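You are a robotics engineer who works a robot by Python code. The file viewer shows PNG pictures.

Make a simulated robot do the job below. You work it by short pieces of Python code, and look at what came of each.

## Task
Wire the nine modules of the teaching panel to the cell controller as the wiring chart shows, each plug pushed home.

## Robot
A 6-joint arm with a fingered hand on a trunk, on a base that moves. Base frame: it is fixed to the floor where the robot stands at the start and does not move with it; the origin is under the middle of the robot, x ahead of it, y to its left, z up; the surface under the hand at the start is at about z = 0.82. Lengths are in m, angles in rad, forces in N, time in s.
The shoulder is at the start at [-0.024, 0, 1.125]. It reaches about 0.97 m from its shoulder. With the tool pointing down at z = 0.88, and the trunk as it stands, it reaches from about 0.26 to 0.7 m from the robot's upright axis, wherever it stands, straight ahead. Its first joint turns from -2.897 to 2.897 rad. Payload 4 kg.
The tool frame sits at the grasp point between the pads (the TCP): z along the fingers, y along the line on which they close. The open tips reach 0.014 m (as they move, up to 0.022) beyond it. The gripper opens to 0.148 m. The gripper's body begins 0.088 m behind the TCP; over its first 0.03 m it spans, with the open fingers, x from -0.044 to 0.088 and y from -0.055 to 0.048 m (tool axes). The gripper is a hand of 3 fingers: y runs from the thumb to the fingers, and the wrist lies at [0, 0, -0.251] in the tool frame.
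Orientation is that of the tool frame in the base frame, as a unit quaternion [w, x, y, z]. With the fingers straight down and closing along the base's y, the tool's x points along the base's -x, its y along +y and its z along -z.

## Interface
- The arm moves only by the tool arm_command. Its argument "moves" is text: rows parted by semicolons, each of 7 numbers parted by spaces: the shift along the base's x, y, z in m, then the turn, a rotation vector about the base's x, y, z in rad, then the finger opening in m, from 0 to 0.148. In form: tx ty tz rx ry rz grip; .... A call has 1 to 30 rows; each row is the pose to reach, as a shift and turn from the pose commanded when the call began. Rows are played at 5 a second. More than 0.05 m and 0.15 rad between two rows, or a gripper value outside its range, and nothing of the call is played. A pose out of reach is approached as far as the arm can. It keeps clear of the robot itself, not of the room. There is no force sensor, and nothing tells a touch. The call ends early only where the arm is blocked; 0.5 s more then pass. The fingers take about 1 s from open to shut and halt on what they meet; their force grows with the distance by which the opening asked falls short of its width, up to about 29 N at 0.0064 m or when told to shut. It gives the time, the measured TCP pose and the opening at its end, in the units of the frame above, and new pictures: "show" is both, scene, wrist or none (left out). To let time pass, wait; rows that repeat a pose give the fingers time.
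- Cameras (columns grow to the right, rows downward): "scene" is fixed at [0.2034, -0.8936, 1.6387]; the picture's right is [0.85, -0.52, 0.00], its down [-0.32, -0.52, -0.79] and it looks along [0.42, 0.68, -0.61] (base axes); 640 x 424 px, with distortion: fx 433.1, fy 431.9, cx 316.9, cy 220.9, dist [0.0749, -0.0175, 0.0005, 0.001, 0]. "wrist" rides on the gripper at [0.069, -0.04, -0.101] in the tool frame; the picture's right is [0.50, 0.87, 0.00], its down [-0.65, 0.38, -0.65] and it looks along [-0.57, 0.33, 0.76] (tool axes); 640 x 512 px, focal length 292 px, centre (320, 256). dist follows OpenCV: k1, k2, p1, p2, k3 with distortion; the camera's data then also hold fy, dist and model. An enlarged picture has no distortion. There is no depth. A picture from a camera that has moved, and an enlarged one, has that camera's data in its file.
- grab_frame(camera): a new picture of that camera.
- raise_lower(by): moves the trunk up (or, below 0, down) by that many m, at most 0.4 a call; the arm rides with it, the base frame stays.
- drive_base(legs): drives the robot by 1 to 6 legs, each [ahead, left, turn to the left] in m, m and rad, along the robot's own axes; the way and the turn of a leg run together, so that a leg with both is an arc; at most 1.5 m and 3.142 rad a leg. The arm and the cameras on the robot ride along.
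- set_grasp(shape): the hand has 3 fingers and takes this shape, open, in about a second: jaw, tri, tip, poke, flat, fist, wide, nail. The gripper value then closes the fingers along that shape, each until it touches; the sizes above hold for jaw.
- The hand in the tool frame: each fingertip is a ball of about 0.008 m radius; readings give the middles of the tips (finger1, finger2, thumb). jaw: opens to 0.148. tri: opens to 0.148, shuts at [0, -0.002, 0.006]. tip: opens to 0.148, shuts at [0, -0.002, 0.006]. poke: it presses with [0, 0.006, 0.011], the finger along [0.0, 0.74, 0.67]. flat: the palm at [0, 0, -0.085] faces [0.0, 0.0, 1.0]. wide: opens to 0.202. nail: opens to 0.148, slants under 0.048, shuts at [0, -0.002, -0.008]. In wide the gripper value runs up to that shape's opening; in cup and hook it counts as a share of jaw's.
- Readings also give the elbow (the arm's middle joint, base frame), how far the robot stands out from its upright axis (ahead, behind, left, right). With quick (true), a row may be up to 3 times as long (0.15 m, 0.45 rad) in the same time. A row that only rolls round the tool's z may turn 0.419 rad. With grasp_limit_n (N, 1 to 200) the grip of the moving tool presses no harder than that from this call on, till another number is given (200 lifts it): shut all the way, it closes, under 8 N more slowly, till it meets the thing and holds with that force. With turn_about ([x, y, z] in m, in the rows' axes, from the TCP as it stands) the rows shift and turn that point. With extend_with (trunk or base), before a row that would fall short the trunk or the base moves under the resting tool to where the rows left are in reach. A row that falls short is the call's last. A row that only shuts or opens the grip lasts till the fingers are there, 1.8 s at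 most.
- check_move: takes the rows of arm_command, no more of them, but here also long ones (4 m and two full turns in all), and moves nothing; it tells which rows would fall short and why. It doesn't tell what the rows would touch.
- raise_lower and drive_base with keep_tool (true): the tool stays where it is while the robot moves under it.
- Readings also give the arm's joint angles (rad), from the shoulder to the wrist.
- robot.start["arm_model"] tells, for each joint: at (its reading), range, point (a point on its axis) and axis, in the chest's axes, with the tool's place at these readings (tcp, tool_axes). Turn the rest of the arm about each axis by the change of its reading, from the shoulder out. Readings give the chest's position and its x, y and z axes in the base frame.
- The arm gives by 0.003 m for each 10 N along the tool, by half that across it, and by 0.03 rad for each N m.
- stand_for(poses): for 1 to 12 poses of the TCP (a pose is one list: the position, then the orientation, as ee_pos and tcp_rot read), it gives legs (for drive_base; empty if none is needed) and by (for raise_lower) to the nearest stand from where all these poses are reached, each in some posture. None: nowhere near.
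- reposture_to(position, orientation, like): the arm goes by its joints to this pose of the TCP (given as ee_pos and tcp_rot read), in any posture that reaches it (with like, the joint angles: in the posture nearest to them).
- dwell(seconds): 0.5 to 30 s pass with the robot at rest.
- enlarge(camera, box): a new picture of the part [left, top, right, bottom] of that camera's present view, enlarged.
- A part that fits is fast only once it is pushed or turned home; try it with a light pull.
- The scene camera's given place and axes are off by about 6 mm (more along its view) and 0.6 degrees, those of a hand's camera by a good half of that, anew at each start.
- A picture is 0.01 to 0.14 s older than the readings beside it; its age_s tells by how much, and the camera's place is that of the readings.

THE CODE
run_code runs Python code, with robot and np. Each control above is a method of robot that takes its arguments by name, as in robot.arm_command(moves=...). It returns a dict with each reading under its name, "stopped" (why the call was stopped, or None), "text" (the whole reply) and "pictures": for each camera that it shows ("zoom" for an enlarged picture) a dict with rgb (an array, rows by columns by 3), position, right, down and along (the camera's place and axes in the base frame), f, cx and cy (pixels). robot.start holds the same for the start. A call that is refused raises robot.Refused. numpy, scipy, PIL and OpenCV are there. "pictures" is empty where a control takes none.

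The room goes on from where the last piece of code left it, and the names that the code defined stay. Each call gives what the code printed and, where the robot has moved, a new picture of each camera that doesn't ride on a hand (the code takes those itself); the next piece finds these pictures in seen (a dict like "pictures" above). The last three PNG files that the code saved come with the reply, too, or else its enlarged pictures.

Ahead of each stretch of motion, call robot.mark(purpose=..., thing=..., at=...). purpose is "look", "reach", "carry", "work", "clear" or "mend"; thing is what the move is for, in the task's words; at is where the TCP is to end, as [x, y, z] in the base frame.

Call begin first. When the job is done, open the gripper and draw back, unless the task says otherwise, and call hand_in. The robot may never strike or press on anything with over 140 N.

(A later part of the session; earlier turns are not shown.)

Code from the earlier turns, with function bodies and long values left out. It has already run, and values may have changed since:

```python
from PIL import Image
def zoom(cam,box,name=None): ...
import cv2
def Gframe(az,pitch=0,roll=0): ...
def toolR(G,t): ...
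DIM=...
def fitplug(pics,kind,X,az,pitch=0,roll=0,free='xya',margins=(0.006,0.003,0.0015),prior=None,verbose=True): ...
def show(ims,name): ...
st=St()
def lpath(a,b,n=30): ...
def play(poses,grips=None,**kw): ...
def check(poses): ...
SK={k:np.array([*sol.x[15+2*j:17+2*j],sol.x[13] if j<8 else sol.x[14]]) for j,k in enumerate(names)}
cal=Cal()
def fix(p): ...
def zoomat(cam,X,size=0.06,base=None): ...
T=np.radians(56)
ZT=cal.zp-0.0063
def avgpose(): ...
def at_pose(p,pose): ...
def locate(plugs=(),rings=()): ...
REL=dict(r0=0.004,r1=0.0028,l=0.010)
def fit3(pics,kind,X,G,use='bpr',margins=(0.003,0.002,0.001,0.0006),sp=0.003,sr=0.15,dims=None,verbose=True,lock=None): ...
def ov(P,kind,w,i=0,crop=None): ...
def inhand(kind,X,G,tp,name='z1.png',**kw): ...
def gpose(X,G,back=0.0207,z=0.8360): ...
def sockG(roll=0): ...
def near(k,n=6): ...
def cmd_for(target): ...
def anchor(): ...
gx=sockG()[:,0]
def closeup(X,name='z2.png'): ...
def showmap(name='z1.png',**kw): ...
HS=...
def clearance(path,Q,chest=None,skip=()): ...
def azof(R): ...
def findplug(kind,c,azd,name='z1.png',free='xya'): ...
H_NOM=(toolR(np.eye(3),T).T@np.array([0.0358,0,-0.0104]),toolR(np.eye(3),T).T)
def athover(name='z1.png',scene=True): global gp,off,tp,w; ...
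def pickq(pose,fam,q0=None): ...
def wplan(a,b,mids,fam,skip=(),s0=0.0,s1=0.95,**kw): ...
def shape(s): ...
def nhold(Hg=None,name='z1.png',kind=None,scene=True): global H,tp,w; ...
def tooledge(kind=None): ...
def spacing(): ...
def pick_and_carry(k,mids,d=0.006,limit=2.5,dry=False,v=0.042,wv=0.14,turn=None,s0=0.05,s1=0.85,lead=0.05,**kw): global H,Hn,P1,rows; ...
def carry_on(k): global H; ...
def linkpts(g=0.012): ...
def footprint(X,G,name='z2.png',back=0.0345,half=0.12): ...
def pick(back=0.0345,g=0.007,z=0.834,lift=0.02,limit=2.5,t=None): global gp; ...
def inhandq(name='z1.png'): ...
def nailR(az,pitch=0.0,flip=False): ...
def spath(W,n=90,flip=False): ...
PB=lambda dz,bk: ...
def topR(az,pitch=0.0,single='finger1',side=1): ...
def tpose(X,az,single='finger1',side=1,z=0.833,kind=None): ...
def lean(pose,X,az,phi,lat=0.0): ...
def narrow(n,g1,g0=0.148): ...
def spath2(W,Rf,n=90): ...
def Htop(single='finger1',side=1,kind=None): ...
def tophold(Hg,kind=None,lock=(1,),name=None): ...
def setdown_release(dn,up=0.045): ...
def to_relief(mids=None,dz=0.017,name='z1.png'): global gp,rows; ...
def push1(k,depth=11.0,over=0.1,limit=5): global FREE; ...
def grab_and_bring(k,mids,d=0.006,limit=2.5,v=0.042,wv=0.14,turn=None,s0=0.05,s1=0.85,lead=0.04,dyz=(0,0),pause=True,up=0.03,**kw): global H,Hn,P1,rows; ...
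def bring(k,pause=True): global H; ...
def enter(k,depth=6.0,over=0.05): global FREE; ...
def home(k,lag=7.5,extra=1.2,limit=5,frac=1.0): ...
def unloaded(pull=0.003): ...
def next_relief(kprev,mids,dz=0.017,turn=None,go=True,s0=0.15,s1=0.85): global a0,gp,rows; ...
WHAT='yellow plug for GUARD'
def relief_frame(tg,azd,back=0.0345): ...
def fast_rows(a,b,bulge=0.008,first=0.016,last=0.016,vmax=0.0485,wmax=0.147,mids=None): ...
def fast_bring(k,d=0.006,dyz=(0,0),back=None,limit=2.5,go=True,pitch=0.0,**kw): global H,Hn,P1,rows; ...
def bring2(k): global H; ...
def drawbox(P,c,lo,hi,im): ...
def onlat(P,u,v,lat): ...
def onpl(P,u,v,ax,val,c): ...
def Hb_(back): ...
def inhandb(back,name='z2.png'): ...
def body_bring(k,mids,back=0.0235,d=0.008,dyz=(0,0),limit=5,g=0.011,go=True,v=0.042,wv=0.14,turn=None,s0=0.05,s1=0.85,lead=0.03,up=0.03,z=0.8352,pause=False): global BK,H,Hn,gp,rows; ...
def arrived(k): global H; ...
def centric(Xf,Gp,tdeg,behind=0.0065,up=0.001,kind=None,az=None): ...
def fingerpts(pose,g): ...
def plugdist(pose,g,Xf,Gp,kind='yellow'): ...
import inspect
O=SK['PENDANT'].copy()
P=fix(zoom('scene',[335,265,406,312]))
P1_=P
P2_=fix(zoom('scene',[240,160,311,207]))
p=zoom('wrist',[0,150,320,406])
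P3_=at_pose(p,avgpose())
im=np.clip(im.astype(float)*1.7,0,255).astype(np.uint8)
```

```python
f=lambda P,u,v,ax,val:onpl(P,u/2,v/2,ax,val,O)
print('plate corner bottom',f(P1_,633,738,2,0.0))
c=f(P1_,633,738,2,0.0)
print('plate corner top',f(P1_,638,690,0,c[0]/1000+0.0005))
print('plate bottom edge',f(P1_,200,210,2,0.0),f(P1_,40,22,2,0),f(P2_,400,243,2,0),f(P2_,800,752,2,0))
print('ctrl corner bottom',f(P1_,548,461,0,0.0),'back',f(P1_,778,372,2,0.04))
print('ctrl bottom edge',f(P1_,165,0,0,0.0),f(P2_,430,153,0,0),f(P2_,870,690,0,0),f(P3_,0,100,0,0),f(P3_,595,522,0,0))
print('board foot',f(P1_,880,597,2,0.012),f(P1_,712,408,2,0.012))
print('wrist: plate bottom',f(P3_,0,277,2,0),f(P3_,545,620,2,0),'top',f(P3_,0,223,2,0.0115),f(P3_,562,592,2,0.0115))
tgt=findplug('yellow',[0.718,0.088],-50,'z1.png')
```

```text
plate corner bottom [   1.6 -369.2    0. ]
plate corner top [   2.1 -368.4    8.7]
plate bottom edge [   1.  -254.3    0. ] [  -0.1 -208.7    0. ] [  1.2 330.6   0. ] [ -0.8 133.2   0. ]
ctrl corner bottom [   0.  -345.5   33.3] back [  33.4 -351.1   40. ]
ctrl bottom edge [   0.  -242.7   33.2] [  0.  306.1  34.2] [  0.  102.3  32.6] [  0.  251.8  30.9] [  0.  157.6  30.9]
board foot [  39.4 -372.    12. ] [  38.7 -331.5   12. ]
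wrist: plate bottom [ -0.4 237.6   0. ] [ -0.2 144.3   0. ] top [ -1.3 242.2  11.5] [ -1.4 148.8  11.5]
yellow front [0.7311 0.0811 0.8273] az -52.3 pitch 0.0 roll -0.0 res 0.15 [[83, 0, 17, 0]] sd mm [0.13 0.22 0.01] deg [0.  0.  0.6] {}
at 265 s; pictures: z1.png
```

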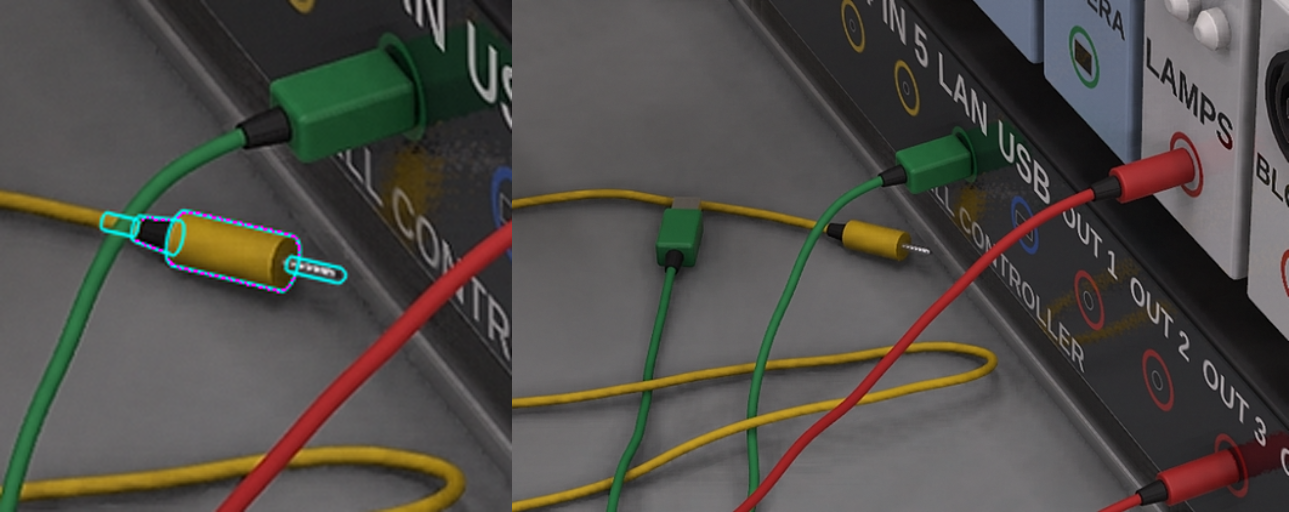

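```python
print(HS)
for azd in(-31,-36,-41,-46):
    X_,Gh=relief_frame(tgt,azd,0.0215);gp=gpose(X_,Gh,back=0.0215,z=0.8352)
    q=pickq(gp,-1);print(azd,gp[0],np.round(q,2));b=clearance([gp,gp],[q,q])
    F=fingerpts(gp,0.023);print([round(float(-((f_-SK['LAN'])@gx).max()*1000-9.5),1) for f_ in F])
print([ (r['shape'],r['finger_gap'],np.round(np.array(r['fingertips'])*1000,1).tolist()) for r,_,_ in st.log[-14:]])
```

```text
[(array([0.   , 0.   , 0.004]), 0.02, 'tips'), (array([ 0.0381,  0.022 , -0.038 ]), 0.012, 'knuckle'), (array([-0.0381,  0.022 , -0.038 ]), 0.012, 'knuckle'), (array([ 0.   , -0.044, -0.038]), 0.012, 'knuckle'), (array([ 0.026,  0.015, -0.016]), 0.011, 'knuckle'), (array([-0.026,  0.015, -0.016]), 0.011, 'knuckle'), (array([ 0.   , -0.03 , -0.016]), 0.011, 'knuckle'), (array([ 0.  ,  0.  , -0.11]), 0.048, 'palm'), (array([ 0.  ,  0.  , -0.17]), 0.042, 'flange'), (array([ 0.076, -0.044, -0.108]), 0.026, 'cam')]
-31 [0.718  0.0981 0.8352] [-0.34  1.06  0.    1.31  1.42 -0.74  0.24]
clear {'panel': (0.003, 'tips', 1.0), 'board': (0.043, 'tips', 1.0), 'plugs': (0.036, 'knuckle', 1.0), 'table': (0.028, 'palm', 1.0)}
[2.2, 24.7, 9.3]
-36 [0.718  0.0981 0.8352] [-0.36  1.1   0.    1.23  1.55 -0.8   0.17]
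clear {'panel': (0.003, 'tips', 0.0), 'board': (0.043, 'tips', 0.0), 'plugs': (0.036, 'knuckle', 1.0), 'table': (0.028, 'palm', 1.0)}
[2.9, 25.9, 8.0]
-41 [0.718  0.0981 0.8352] [-0.37  1.13  0.    1.14  1.66 -0.87  0.1 ]
clear {'panel': (0.003, 'tips', 0.0), 'board': (0.043, 'tips', 0.0), 'plugs': (0.036, 'knuckle', 1.0), 'table': (0.028, 'palm', 1.0)}
[3.7, 27.1, 6.7]
-46 [0.718  0.0981 0.8352] [-0.38  1.18  0.    1.03  1.77 -0.95  0.05]
clear {'panel': (-0.002, 'cam', 1.0), 'board': (0.038, 'cam', 1.0), 'plugs': (0.035, 'knuckle', 0.0), 'table': (0.028, 'palm', 1.0)}
[4.6, 28.3, 5.5]
[('jaw', 0.0095, [[8.0, 4.0, 3.5], [-9.7, 7.1, 5.2], [0.0, -10.9, 4.8]]), ('jaw', 0.0072, [[8.2, 5.5, 4.4], [-9.1, 5.0, 5.0], [0.4, -9.6, 5.3]]), ('jaw', 0.0234, [[17.8, 8.9, 5.7], [-17.2, 10.1, 6.0], [-0.6, -18.8, 6.0]]), ('jaw', 0.0171, [[8.6, 5.6, 3.4], [-11.6, 8.9, 5.2], [0.2, -13.7, 4.7]]), ('jaw', 0.0154, [[10.1, 6.3, 4.6], [-11.6, 8.9, 5.2], [0.2, -13.7, 4.7]]), ('jaw', 0.0167, [[13.3, 8.0, 6.1], [-13.5, 8.4, 5.8], [0.1, -15.5, 6.3]]), ('jaw', 0.0114, [[9.1, 5.2, 3.3], [-9.8, 6.9, 4.6], [0.2, -11.0, 3.5]]), ('jaw', 0.008, [[9.4, 5.5, 5.9], [-9.1, 5.0, 5.2], [0.5, -11.9, 6.4]]), ('jaw', 0.024, [[17.3, 9.8, 5.6], [-17.1, 7.9, 5.9], [-0.4, -18.9, 5.8]]), ('jaw', 0.0168, [[8.3, 4.9, 2.8], [-12.1, 8.6, 4.4], [0.2, -12.9, 4.0]]), ('jaw', 0.015, [[10.1, 5.6, 4.4], [-13.2, 7.5, 4.9], [0.1, -14.0, 6.3]]), ('jaw', 0.0145, [[10.1, 5.6, 4.4], [-11.1, 6.5, 3.8], [0.5, -11.0, 3.9]]), ('jaw', 0.0287, [[19.4, 11.0, 5.5], [-19.0, 11.6, 7.0], [0.1, -22.1, 5.7]]), ('jaw', 0.0, [[6.1, 4.4, 6.2], [-5.3, 3.9, 6.0], [-0.4, -7.1, 6.1]])]
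at 265 s; pictures: none, as the robot has not moved
```

```python
HAZ=-40;BK=0.0225
X_,Gh=relief_frame(tgt,HAZ,BK);gp=gpose(X_,Gh,back=BK,z=0.8352);hov=(gp[0]-0.006*gx+[0,0,0.018],gp[1])
rows=wplan((st.p,st.R),hov,[st.p-0.02*gx+[0,-0.005,-0.02],hov[0]-0.012*gx+[0,0.012,0.04]],-1,w=0.13)
c_=check(rows).split('\n')[0];print(c_)
if 'every row' in c_:
    robot.mark(purpose='mend',thing=WHAT,at=[float(x) for x in gp[0]])
    gs=list(np.minimum(0.023,np.linspace(0.006,0.04,len(rows))))
    r=play(rows,gs,grasp_limit_n=5);print(r['fingertips']);athover('z1.png')
    showmap('z2.png',x0=0.5,x1=0.92,y0=0.0,y1=0.62)
    zoom('scene',[190,120,300,193],'z3.png')
```

```text
q start [-22, 51, 0, 98, 30, -70, 46] end [-22, 62, 0, 69, 94, -49, 7] min|q6| 49 limit margin 45 ikerr 0.0000
clear {'panel': (0.01, 'tips', 1.0), 'board': (0.05, 'tips', 1.0), 'knobs': (0.047, 'knuckle', 0.0), 'plugs': (0.033, 'knuckle', 1.0), 'table': (0.046, 'palm', 1.0)}
9 rows
every row is in reach
t 266.9 stopped: None pos [0.7122 0.0981 0.8533] err mm [ 0.8 -1.2  0.1] deg [-0.1   0.11  0.05] gap 0.0244 q [-21, 62, 0, 69, 94, -49, 7]
[[0.0171, 0.01, 0.0055], [-0.0169, 0.01, 0.0064], [-0.0005, -0.0209, 0.0058]]
yellow front [0.7271 0.0776 0.8273] az -62.0 pitch 0.0 roll 0.0 res 0.05 [[110, 0, 18, 0]] sd mm [0.13 0.08 0.01] deg [0.  0.  0.2] {}
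yellow front [0.7308 0.081  0.8273] az -54.8 pitch 0.0 roll -0.0 res 0.15 [[64, 0, 0, 0]] sd mm [0.15 0.22 0.01] deg [0.  0.  0.9] {}
yellow front [0.7271 0.0776 0.8273] az -62.0 pitch 0.0 roll 0.0 res 0.06 [[110, 0, 18, 0]] sd mm [0.13 0.08 0.01] deg [0.  0.  0.2] {}
true-cmd [ 0.3 -0.3  0.2]
tips rel plug mm [[-11.6, 2.2, 39.5], [-19.8, -19.5, 14.6], [-34.0, 12.4, 13.8]]
at 267 s; pictures: scene, z1.png, z2.png, z3.png
```

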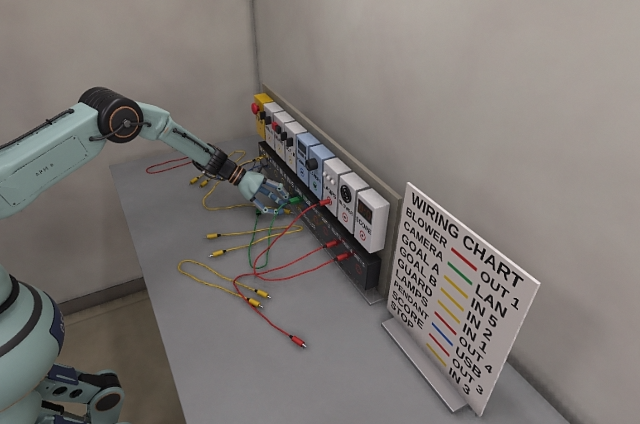

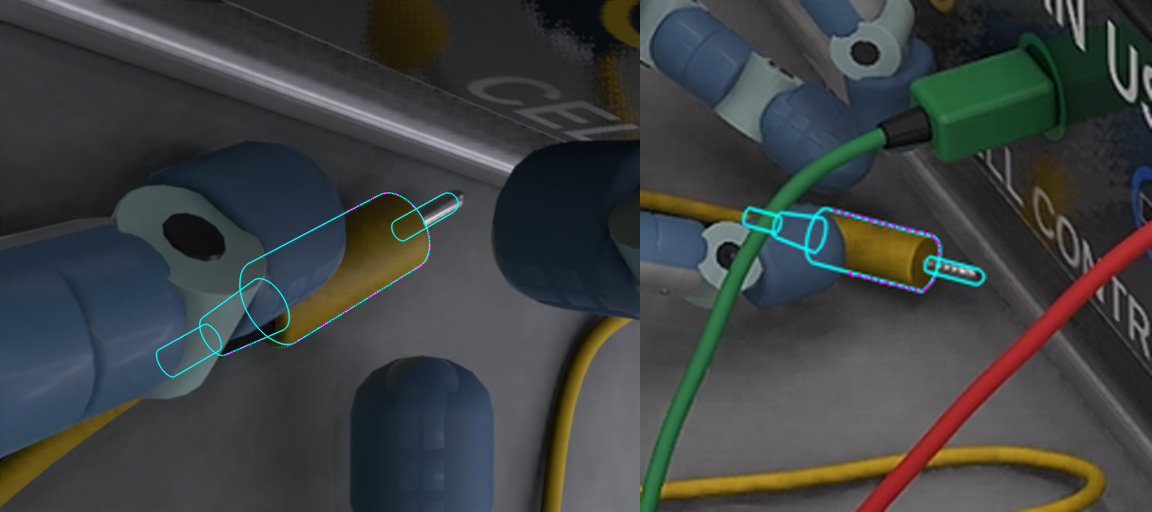

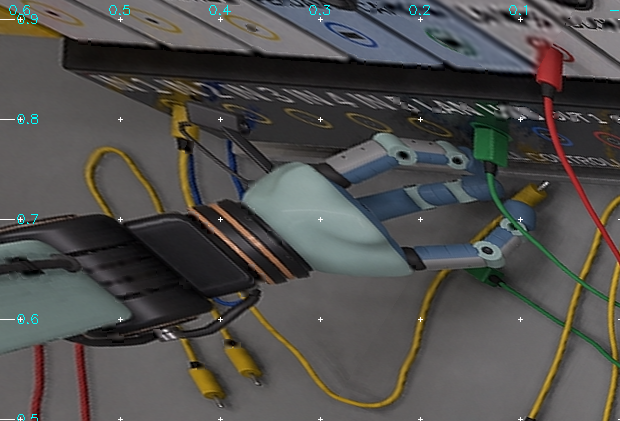

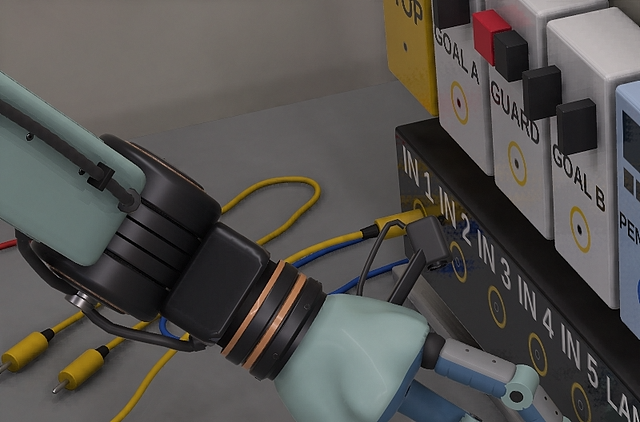

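```python
tp=locate([],near('LAN',6))
w=inhand('yellow',np.array([0.729,0.0795,0.829]),Gframe(np.radians(-57),np.radians(4)),tp,'z1.png',use='bpr',margins=(0.003,0.002,0.001,0.0006))
print((w['X']+0.0137*w['G'][:,0]-SK['LAN'])@gx)
```

```text
true [0.7134 0.0985 0.8546] true-cmd mm [ 1.97 -0.78  1.43] [-0.03  0.11  0.07] 2
yellow front [0.7288 0.0783 0.8299] az -60.6 pitch 4.6 roll 0.3 res 0.05 [[115, 38, 16, 0], [65, 25, 0, 0]] sd mm [0.1  0.05 0.11] deg [0.  0.4 0.2] {}
tips rel plug mm [[-7.5, 2.2, 38.7], [-18.2, -19.5, 14.8], [-31.6, 12.8, 14.9]]
-0.006208872665792785
at 267 s; pictures: z1.png
```

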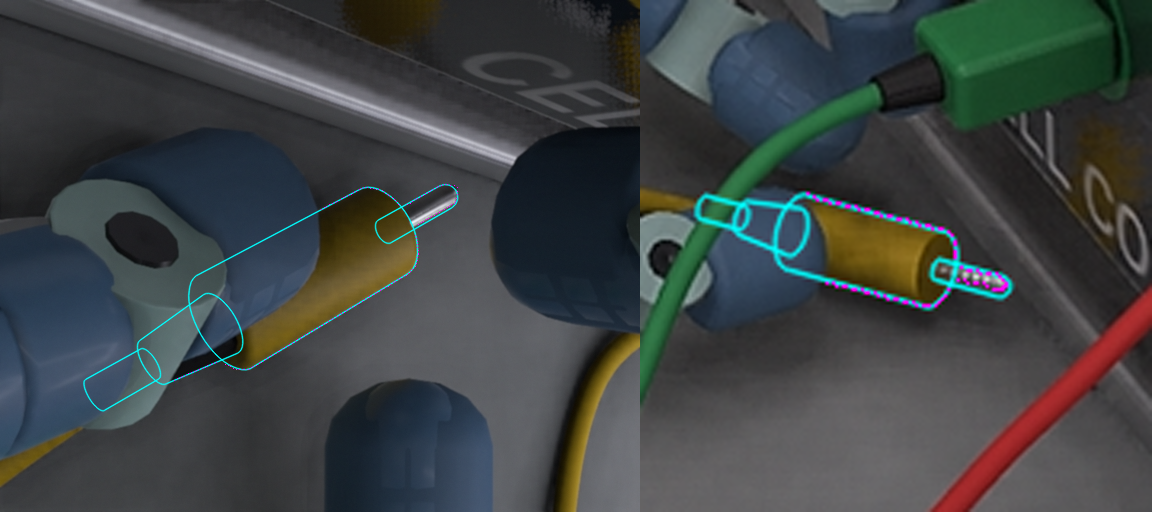

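```python
wy=dict(w);tpy=tp
p=robot.grab_frame(camera='wrist')['pictures']['wrist'];Image.fromarray(cv2.resize(p['rgb'],(1280,1024),interpolation=cv2.INTER_CUBIC)).save('z2.png')
Xg=np.array([0.650,0.138,ZT+0.0065])+0.0139*Gframe(np.radians(55))[:,0]
Pw=at_pose(zoomat('wrist',Xg-0.012*Gframe(np.radians(55))[:,0],0.09),tp);Ps=fix(zoomat('scene',Xg))
DIM['green']['L']=0.0278
wg=fitplug([Pw],'green',Xg,np.radians(55),margins=(0.012,0.006,0.003,0.0015),verbose=False)
wg=fit3([Pw,Ps],'green',wg['X'],wg['G'],use='br',margins=(0.003,0.0015,0.001),lock=[2,3,4])
show([ov(Pw,'green',wg,0),ov(Ps,'green',wg,1,110)],'z1.png')
```

```text
green front [0.6584 0.1504 0.8274] az 54.8 pitch 0.0 roll 0.0 res 0.07 [[91, 0, 18, 0], [43, 0, 5, 0]] sd mm [0.12 0.1  0.01] deg [0.  0.  0.2] {}
at 267 s; pictures: z2.png, z1.png
```

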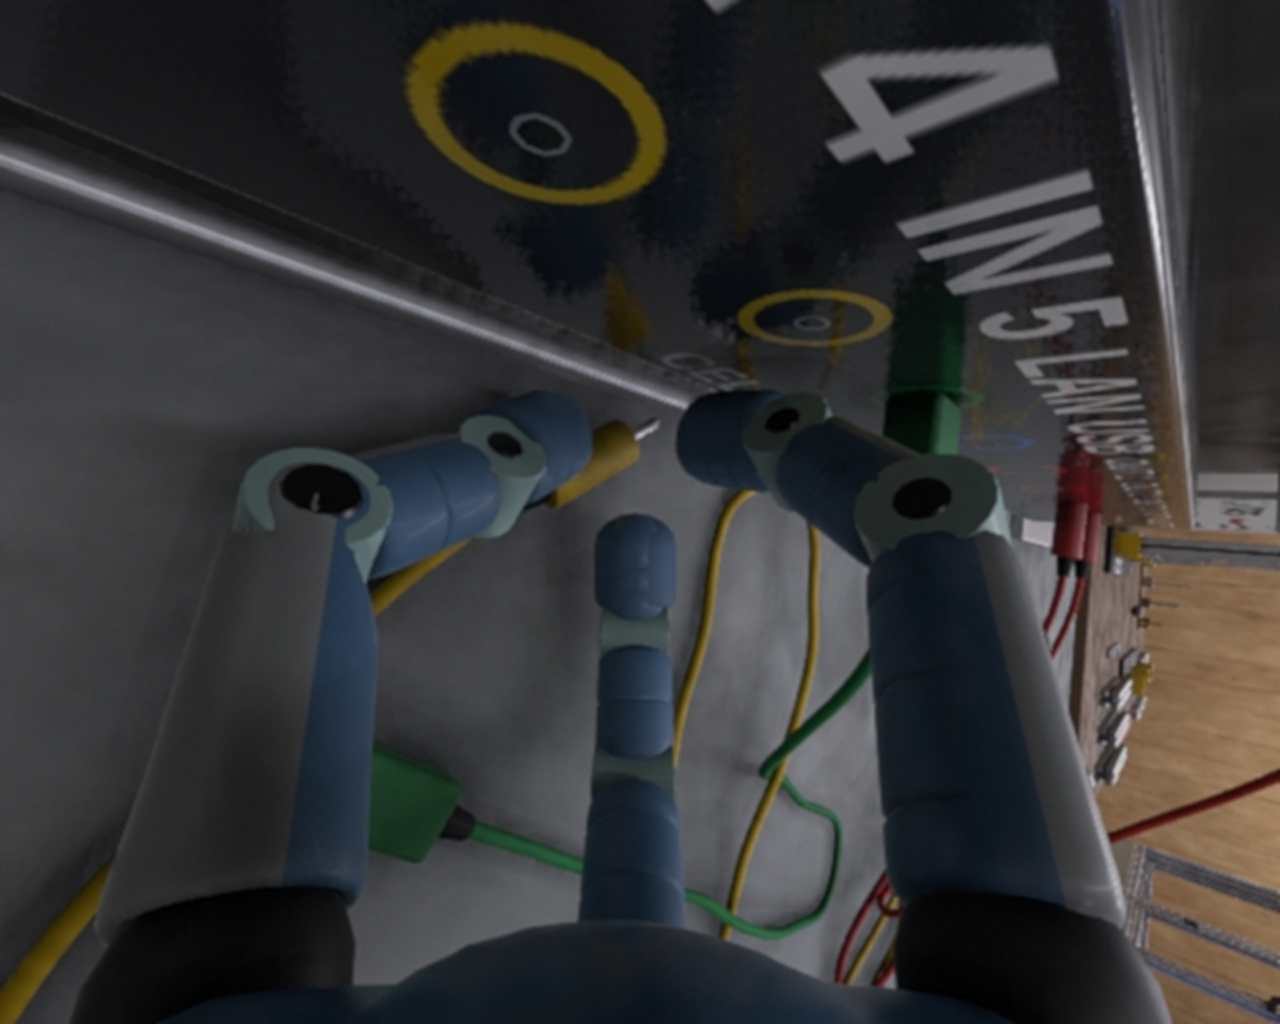

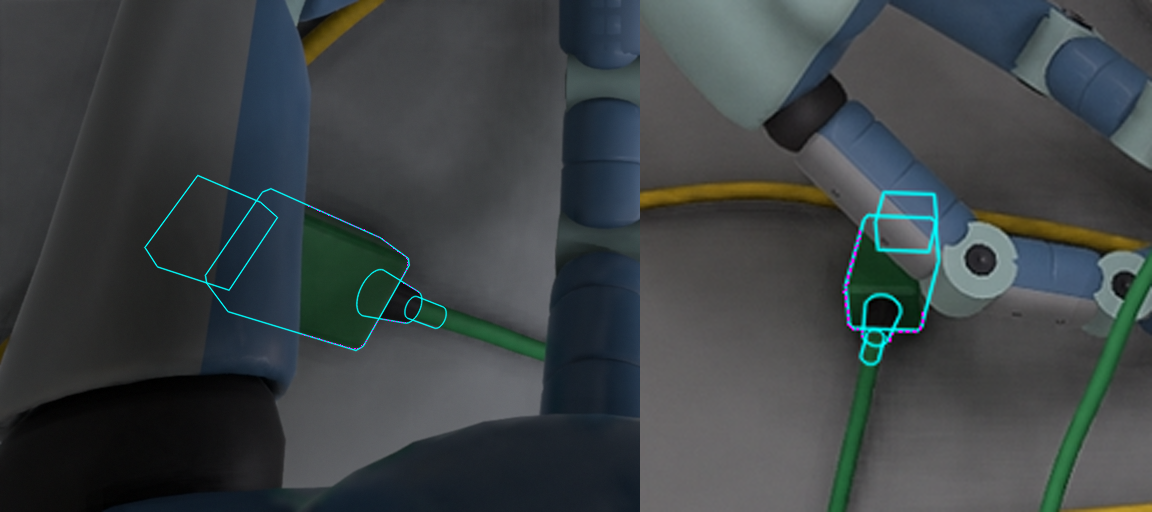

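```python
BK=0.0215;HAZ=-41
ax=Gframe(wy['a'])[:,0];cpt=wy['X']-(BK-0.0009)*ax
Gh=Gframe(np.radians(HAZ));offc=(st.p-tpy[0])*[1,1,0]
p0=cpt-0.0009*Gh[:,0]+offc;p0[2]=0.8350;R0=toolR(Gh,T)
cg=wg['X']-0.0139*wg['G'][:,0];dg=-wg['G'][:,1]
G1=Gframe(np.radians(-31));p1=cg-0.0045*dg-0.0009*G1[:,0]+offc;p1[2]=0.8478;R1=toolR(G1,T)
Rm=lambda s:toolR(Gframe(np.radians(HAZ+(-31-HAZ)*s)),T)
u_=(p1-p0)*[1,1,0];u_/=np.linalg.norm(u_)
carry=[(p0+0.002*u_+[0,0,0.006],Rm(0)),(p0+0.018*u_+[0,0,0.024],Rm(0.15)),(p0+0.05*u_+[0,0,0.036],Rm(0.4)),(p1+[0,0,0.024],Rm(0.7)),(p1-0.022*dg+[0,0,0.018],Rm(0.9)),(p1-0.016*dg+[0,0,0.008],R1),(p1-0.004*dg+[0,0,0.003],R1),(p1,R1)]
print(p0,p1,check([(p0,R0)]+carry).split('\n')[0])
robot.mark(purpose='mend',thing=WHAT,at=[float(x) for x in p0])
play([(p0-0.002*gx+[0,0,0.009],R0)]+[(p0+[0,0,z_],R0) for z_ in(0.003,0,0,0,0)],[0.023,0.023,0.020,0.011,0.011,0.011],grasp_limit_n=5);print(st.r['fingertips'],'spacing %.1f'%spacing())
if 23.5<spacing()<29:
    robot.mark(purpose='carry',thing=WHAT+': rest it on the green plug to regrip',at=[float(x) for x in p1])
    r=play(carry+[(p1,R1),(p1+[0,0,0.0015],R1)],[0.011]*len(carry)+[0.011,0.021]);print(r['fingertips'])
tp=locate([],near('IN5',6));closeup(cg+[0,0,0.012],'z2.png')
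```

```text
[0.716  0.0976 0.835 ] [0.644  0.1429 0.8478] every row is in reach
t 268.4 stopped: None pos [0.7175 0.0985 0.8368] err mm [1.5 0.9 1.8] deg [ 0.03 -0.06  0.12] gap 0.0188 q [-21, 65, 0, 66, 95, -50, 6]
[[0.01, 0.0053, 0.0026], [-0.0114, 0.0095, 0.0052], [0.0005, -0.0143, 0.0043]] spacing 26.6
t 270.9 stopped: None pos [0.644  0.1427 0.8497] err mm [ 0.  -0.2  0.4] deg [ 0.1  -0.03  0.14] gap 0.0201 q [-26, 54, 0, 89, 79, -48, 23]
[[0.0107, 0.0059, 0.0051], [-0.0148, 0.0086, 0.0057], [0.0005, -0.016, 0.0053]]
true [0.6451 0.1429 0.8514] true-cmd mm [1.15 0.   2.05] [ 0.04 -0.03  0.11] 3
at 271 s; pictures: scene, z2.png
```

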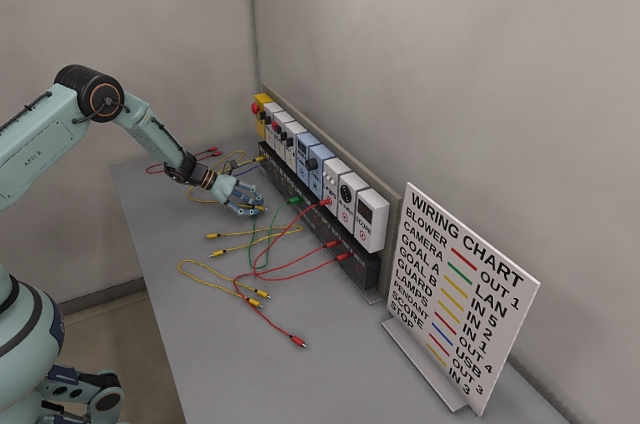

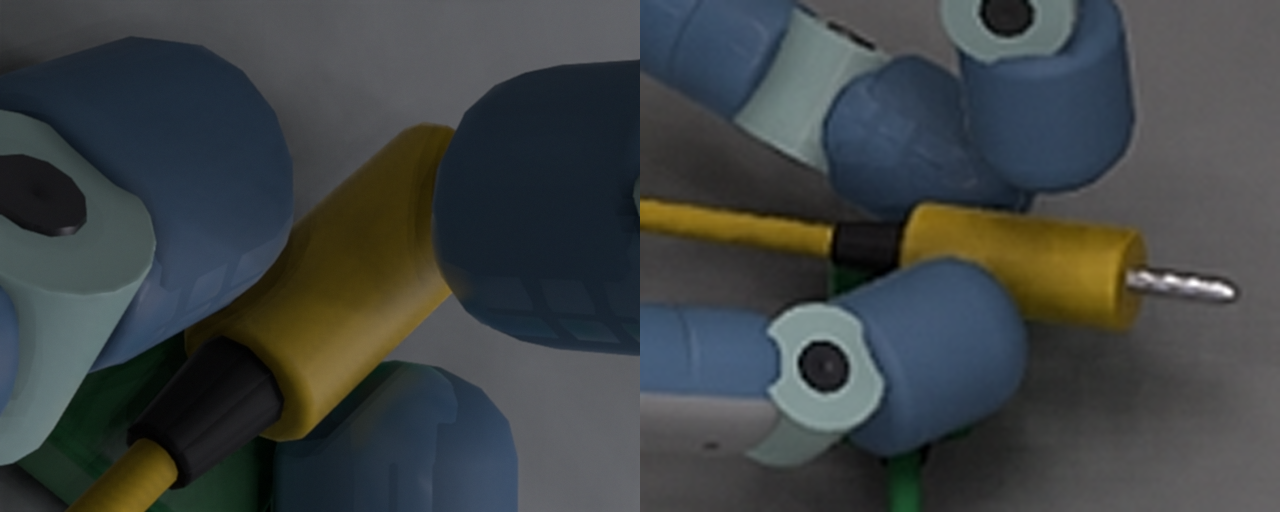

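```python
w=inhand('yellow',np.array([0.666,0.128,0.843]),Gframe(np.radians(-45),np.radians(4)),tp,'z1.png',use='bpr',margins=(0.006,0.004,0.003,0.002,0.001,0.0006),sr=0.3,sp=0.006);wy=dict(w)
Pw=at_pose(zoomat('wrist',cg,0.09),tp);Ps=fix(zoomat('scene',cg))
wg2=fit3([Pw,Ps],'green',wg['X'],wg['G'],use='br',margins=(0.003,0.0015,0.001),lock=[2,3,4])
show([ov(Pw,'green',wg2,0),ov(Ps,'green',wg2,1,80)],'z2.png')
print('yellow front/shoulder rel green centre',np.round((wy['X']-cg)@wg['G']*1000,1),np.round((wy['X']-0.028*wy['G'][:,0]-cg)@wg['G']*1000,1))
```

```text
yellow front [0.6609 0.1255 0.84  ] az -44.5 pitch -1.4 roll -0.0 res 0.06 [[93, 0, 29, 0], [40, 17, 3, 0]] sd mm [0.16 0.06 0.09] deg [0.  0.5 0.3] {}
tips rel plug mm [[-13.2, 4.2, 18.3], [-20.0, -13.1, 0.6], [-26.7, 15.1, 1.5]]
green front [0.6557 0.1519 0.8274] az 55.2 pitch 0.0 roll 0.0 res 0.08 [[10, 0, 0, 0], [0, 0, 0, 0]] sd mm [3.1  2.74 0.01] deg [0.  0.  6.3] {}
yellow front/shoulder rel green centre [ -5.  -16.4  12.6] [-0.5 11.2 13.3]
at 271 s; pictures: z1.png, z2.png
```

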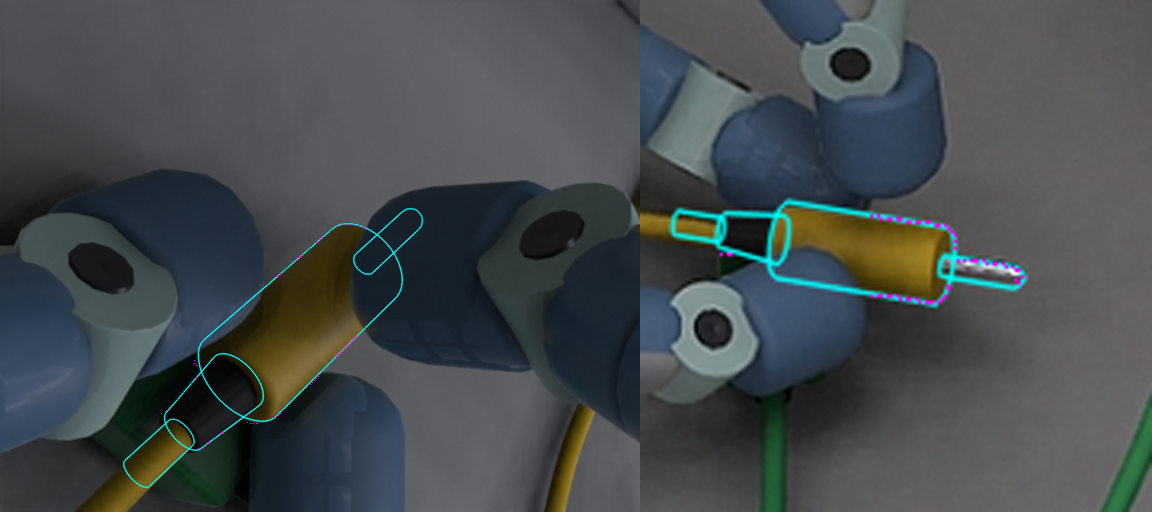

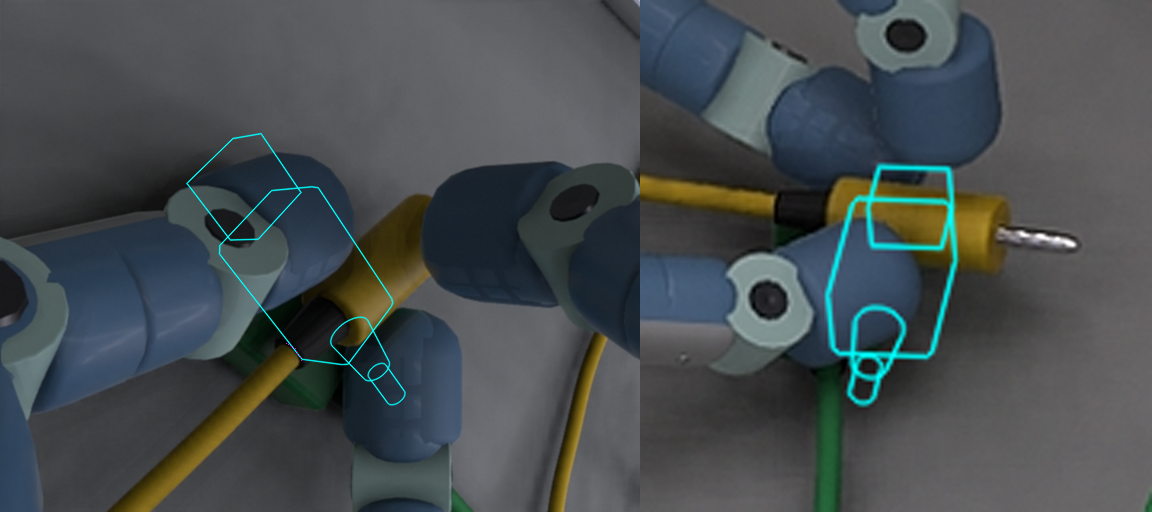

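```python
Xg=wg['X']-0.013*dg
Pw=at_pose(zoomat('wrist',cg-0.01*dg,0.07),tp);Ps=fix(zoomat('scene',cg))
wg2=fit3([Pw,Ps],'green',Xg,wg['G'],use='br',margins=(0.005,0.003,0.0015,0.001),lock=[2,3,4],sp=0.006)
a_=ov(Pw,'green',wg2,0);b_=ov(Ps,'green',wg2,1,80)
br=lambda im:np.clip(im.astype(float)*1.8,0,255).astype(np.uint8)
show([br(a_),br(b_)],'z2.png')
Image.fromarray(br(cv2.resize(Ps['rgb'],None,fx=2,fy=2,interpolation=cv2.INTER_CUBIC))).save('z1.png')
cg2=wg2['X']-0.0139*wg2['G'][:,0]
print('yellow front/shoulder rel green centre',np.round((wy['X']-cg2)@wg2['G']*1000,1),np.round((wy['X']-0.028*wy['G'][:,0]-cg2)@wg2['G']*1000,1))
```

```text
green front [0.644  0.1588 0.8274] az 65.0 pitch 0.0 roll 0.0 res 0.07 [[45, 0, 4, 0], [12, 0, 0, 0]] sd mm [0.18 0.28 0.01] deg [0.  0.  0.7] {}
yellow front/shoulder rel green centre [ -9.1 -29.4  12.6] [ 0.2 -3.  13.3]
at 271 s; pictures: z2.png, z1.png
```

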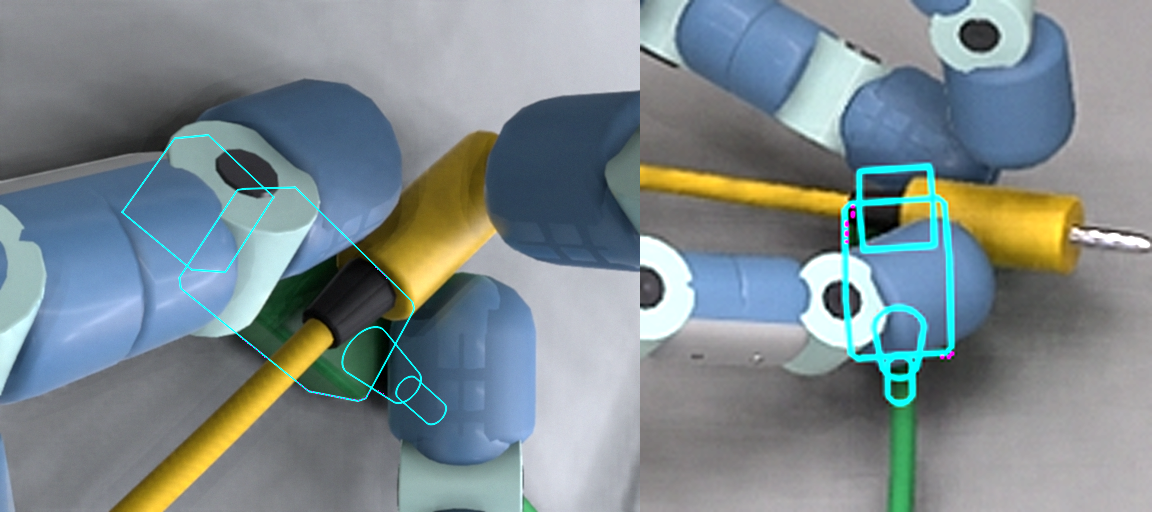

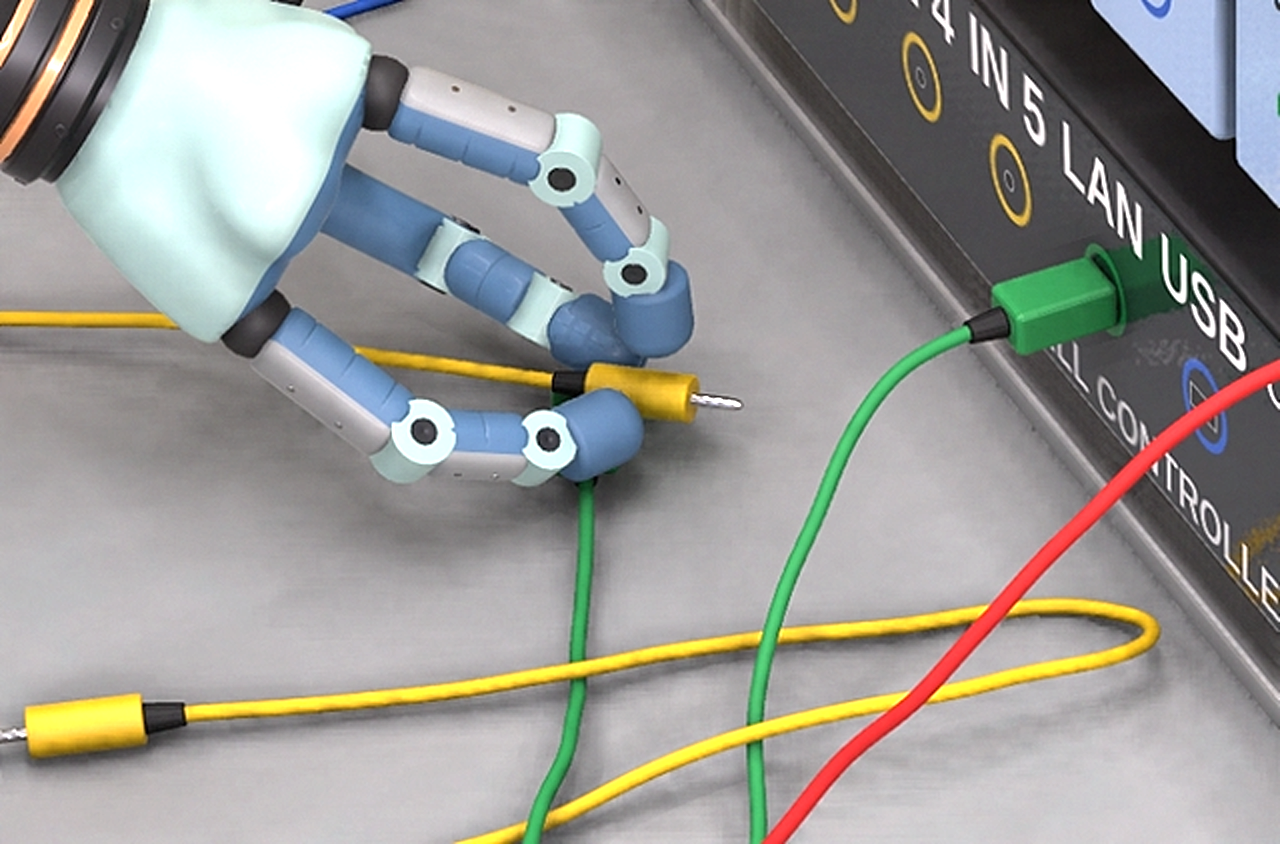

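```python
dg2=-wg2['G'][:,1];sh=wy['X']-0.028*wy['G'][:,0]
mv=(cg2-0.0112*dg2-sh)*[1,1,0];print(mv)
p0,R0=st.p.copy(),st.R.copy();R1=toolR(Gframe(np.radians(-27)),T);Rm_=toolR(Gframe(np.radians(-29)),T)
robot.mark(purpose='mend',thing=WHAT+': rest it on the green plug to regrip',at=[float(x) for x in p0+mv])
r=play([(p0,R0),(p0,R0),(p0+0.1*mv+[0,0,0.002],R0),(p0+0.7*mv+[0,0,0.0025],Rm_),(p0+mv+[0,0,0.0],R1),(p0+mv+[0,0,-0.0003],R1),(p0+mv+[0,0,0.0005],R1)],[0.011]*6+[0.024]);print(r['fingertips'])
tp=locate([],near('IN5',6))
w=inhand('yellow',wy['X']+mv,Gframe(np.radians(-40),np.radians(3)),tp,'z1.png',use='bpr',margins=(0.006,0.004,0.003,0.002,0.001,0.0006),sr=0.3,sp=0.006);wy=dict(w)
Pw=at_pose(zoomat('wrist',cg2,0.07),tp);Ps=fix(zoomat('scene',cg2))
wg3=fit3([Pw,Ps],'green',wg2['X'],wg2['G'],use='br',margins=(0.003,0.0015,0.001),lock=[2,3,4],sp=0.004)
show([br(ov(Pw,'green',wg3,0)),br(ov(Ps,'green',wg3,1,80))],'z2.png')
```

```text
[-0.013   0.0058 -0.    ]
t 273.6 stopped: None pos [0.6308 0.1479 0.8507] err mm [-0.2 -0.8  0.9] deg [ 0.01 -0.08 -0.25] gap 0.0231 q [-27, 53, 0, 94, 73, -47, 28]
[[0.012, 0.0073, 0.0043], [-0.0162, 0.0108, 0.006], [0.0005, -0.017, 0.0051]]
true [0.6319 0.149  0.8524] true-cmd mm [0.95 0.26 2.59] [ 0.02 -0.12 -0.17] 3
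yellow front [0.6466 0.131  0.8447] az -43.7 pitch 14.4 roll 0.6 res 0.08 [[72, 0, 43, 0], [39, 18, 7, 0]] sd mm [0.15 0.08 0.12] deg [0.  0.4 0.2] {}
tips rel plug mm [[-7.4, 5.9, 19.3], [-18.0, -13.9, 1.8], [-27.1, 17.1, 4.9]]
green front [0.6439 0.1592 0.8274] az 66.2 pitch 0.0 roll -0.0 res 0.09 [[17, 0, 0, 0], [26, 0, 4, 0]] sd mm [0.25 0.17 0.01] deg [0.  0.  0.5] {}
at 274 s; pictures: scene, z1.png, z2.png
```

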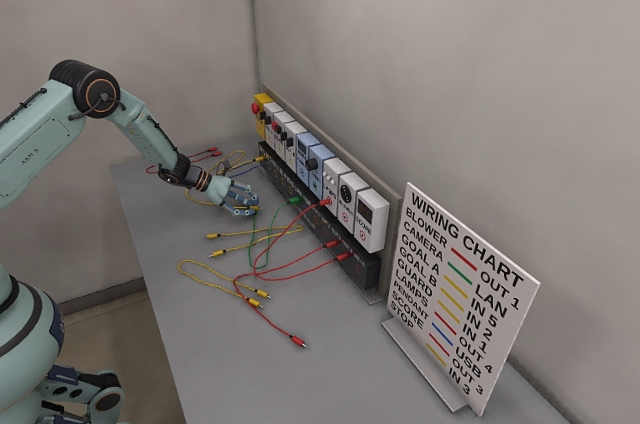

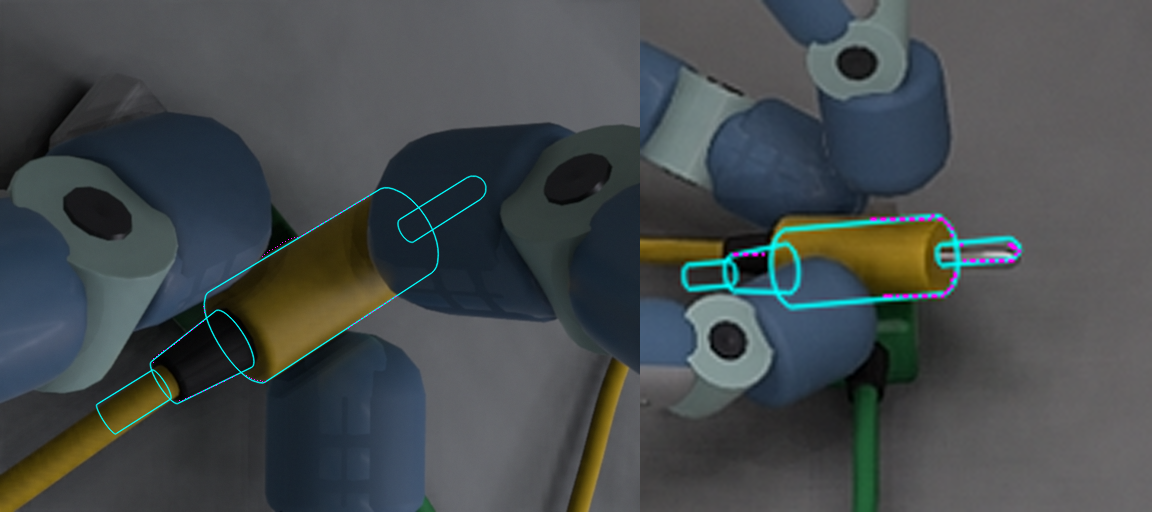

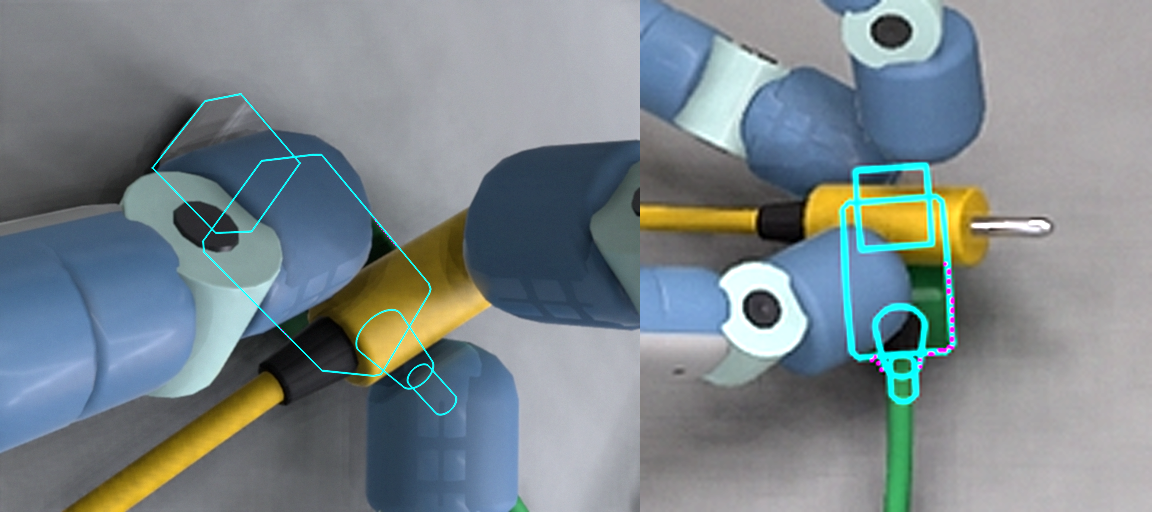

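```python
for pt_,az_,dz_ in((8,-47,-0.001),(6,-49,-0.002),(10,-46,0)):
    w=inhand('yellow',wy['X']+[-0.0005,-0.0005,dz_],Gframe(np.radians(az_),np.radians(pt_)),tp,'z1.png',use='bpr',margins=(0.002,0.0015,0.001,0.0006),sr=0.2,sp=0.004)
    print('rel green centre',[np.round((w['X']-s_*w['G'][:,0]-cg2)@wg2['G']*1000,1) for s_ in(0,0.028,0.0345)])
```

```text
yellow front [0.6464 0.1309 0.8441] az -46.1 pitch 8.9 roll -0.1 res 0.05 [[69, 0, 40, 0], [39, 16, 5, 0]] sd mm [0.15 0.07 0.11] deg [0.  0.4 0.2] {}
tips rel plug mm [[-9.3, 5.4, 19.2], [-17.4, -14.4, 0.4], [-28.0, 16.2, 3.2]]
rel green centre [array([-10.4, -14. ,  16.7]), array([-0.4, 11.8, 12.4]), array([ 1.9, 17.8, 11.4])]
yellow front [0.6464 0.1309 0.8441] az -46.1 pitch 8.9 roll -0.4 res 0.04 [[70, 0, 41, 0], [39, 15, 5, 0]] sd mm [0.16 0.07 0.11] deg [0.  0.3 0.2] {}
tips rel plug mm [[-9.3, 5.3, 19.2], [-17.4, -14.4, 0.4], [-28.0, 16.1, 3.2]]
rel green centre [array([-10.4, -14. ,  16.7]), array([-0.4, 11.8, 12.4]), array([ 1.9, 17.8, 11.4])]
yellow front [0.6464 0.1309 0.8441] az -46.1 pitch 8.9 roll 0.0 res 0.05 [[69, 0, 40, 0], [39, 17, 5, 0]] sd mm [0.15 0.07 0.11] deg [0.  0.3 0.2] {}
tips rel plug mm [[-9.3, 5.5, 19.2], [-17.4, -14.4, 0.5], [-28.0, 16.2, 3.1]]
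rel green centre [array([-10.4, -14. ,  16.7]), array([-0.4, 11.8, 12.4]), array([ 1.9, 17.8, 11.4])]
at 274 s; pictures: z1.png
```

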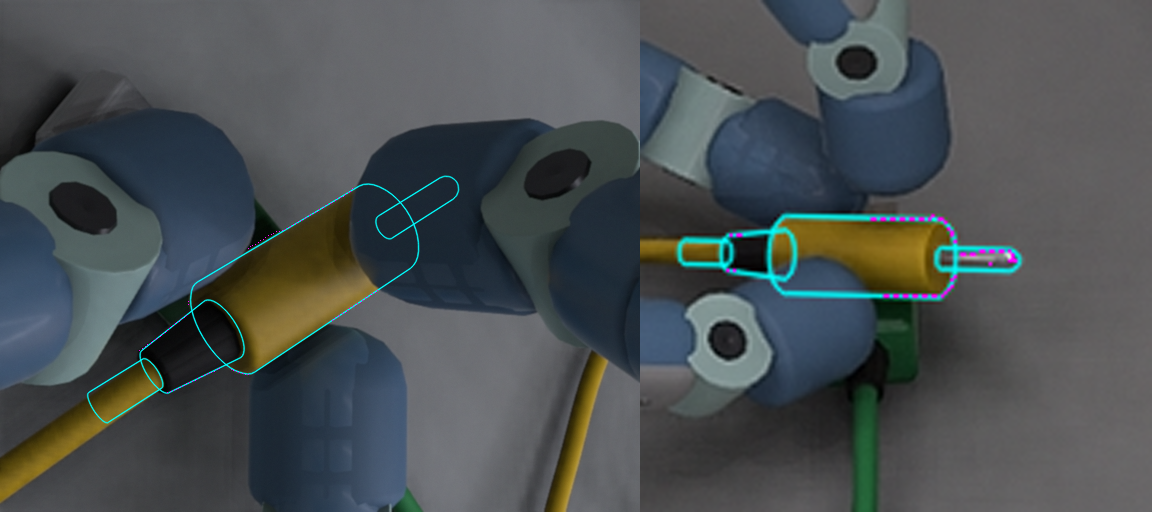

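```python
U_=np.array([np.cos(np.pi/6),np.sin(np.pi/6),0])
def cpose(wq,tdeg,azd,behind=0.007,below=0.0024,kind=None):
    """true tool pose: the lower pair, closed, sits 'behind' the shoulder and 'below' the relief's axis"""
    kind=kind or tgt['kind'];R=toolR(Gframe(np.radians(azd)),np.radians(tdeg));c=wq['X']-(DIM[kind]['L']+behind)*wq['G'][:,0]-[0,0,below]
    return c-R@(-0.0064*U_+[0,0,0.0055]),R
wy=dict(w);anchor();e_=cmd_for(cpose(wy,70,-40));a_=(st.p.copy(),st.R.copy());print(e_[0]-a_[0])
L_=lpath(a_,e_,101);d_=e_[0]-a_[0]
rows=[(a_[0]+d_*[0.25,0.25,0]+[0,0,0.0015],L_[20][1]),(a_[0]+d_*[0.85,0.85,0]+[0,0,0.001],L_[60][1]),(e_[0]+[0,0,0.002],L_[95][1]),e_,e_]
print(check(rows).split('\n')[0]);q=pickq(e_,-1);clearance([e_,e_],[q,q])
robot.mark(purpose='reach',thing=WHAT,at=[float(x) for x in e_[0]])
r=play(rows,[0.030,0.030,0.025,0.0215,0.018]);print(r['fingertips'])
tp=locate([],near('IN5',6))
w=inhand('yellow',wy['X'],wy['G'],tp,'z1.png',use='bpr',margins=(0.003,0.002,0.0015,0.001,0.0006),sr=0.2,sp=0.004)
closeup(wy['X']-0.025*wy['G'][:,0])
```

```text
[-0.0118  0.0088 -0.0082]
every row is in reach
clear {'table': (0.01, 'palm', 0.0)}
t 275.9 stopped: None pos [0.6177 0.1582 0.8426] err mm [-1.5  0.7  1. ] deg [-0.    0.13 -0.08] gap 0.0192 q [-32, 63, 0, 83, 82, -68, 30]
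[[0.0117, 0.007, 0.0041], [-0.0127, 0.0075, 0.0052], [0.0004, -0.016, 0.0048]]
true [0.6195 0.1585 0.8429] true-cmd mm [0.3  0.98 1.35] [-0.02  0.1  -0.09] 3
yellow front [0.6472 0.1331 0.8447] az -47.0 pitch 11.5 roll 0.2 res 0.07 [[96, 30, 15, 0], [64, 21, 0, 0]] sd mm [0.13 0.06 0.09] deg [0.  0.3 0.2] {}
tips rel plug mm [[-26.5, -2.1, 15.2], [-35.0, -15.5, -3.4], [-38.8, 11.2, -3.1]]
at 276 s; pictures: scene, z1.png, z2.png
```

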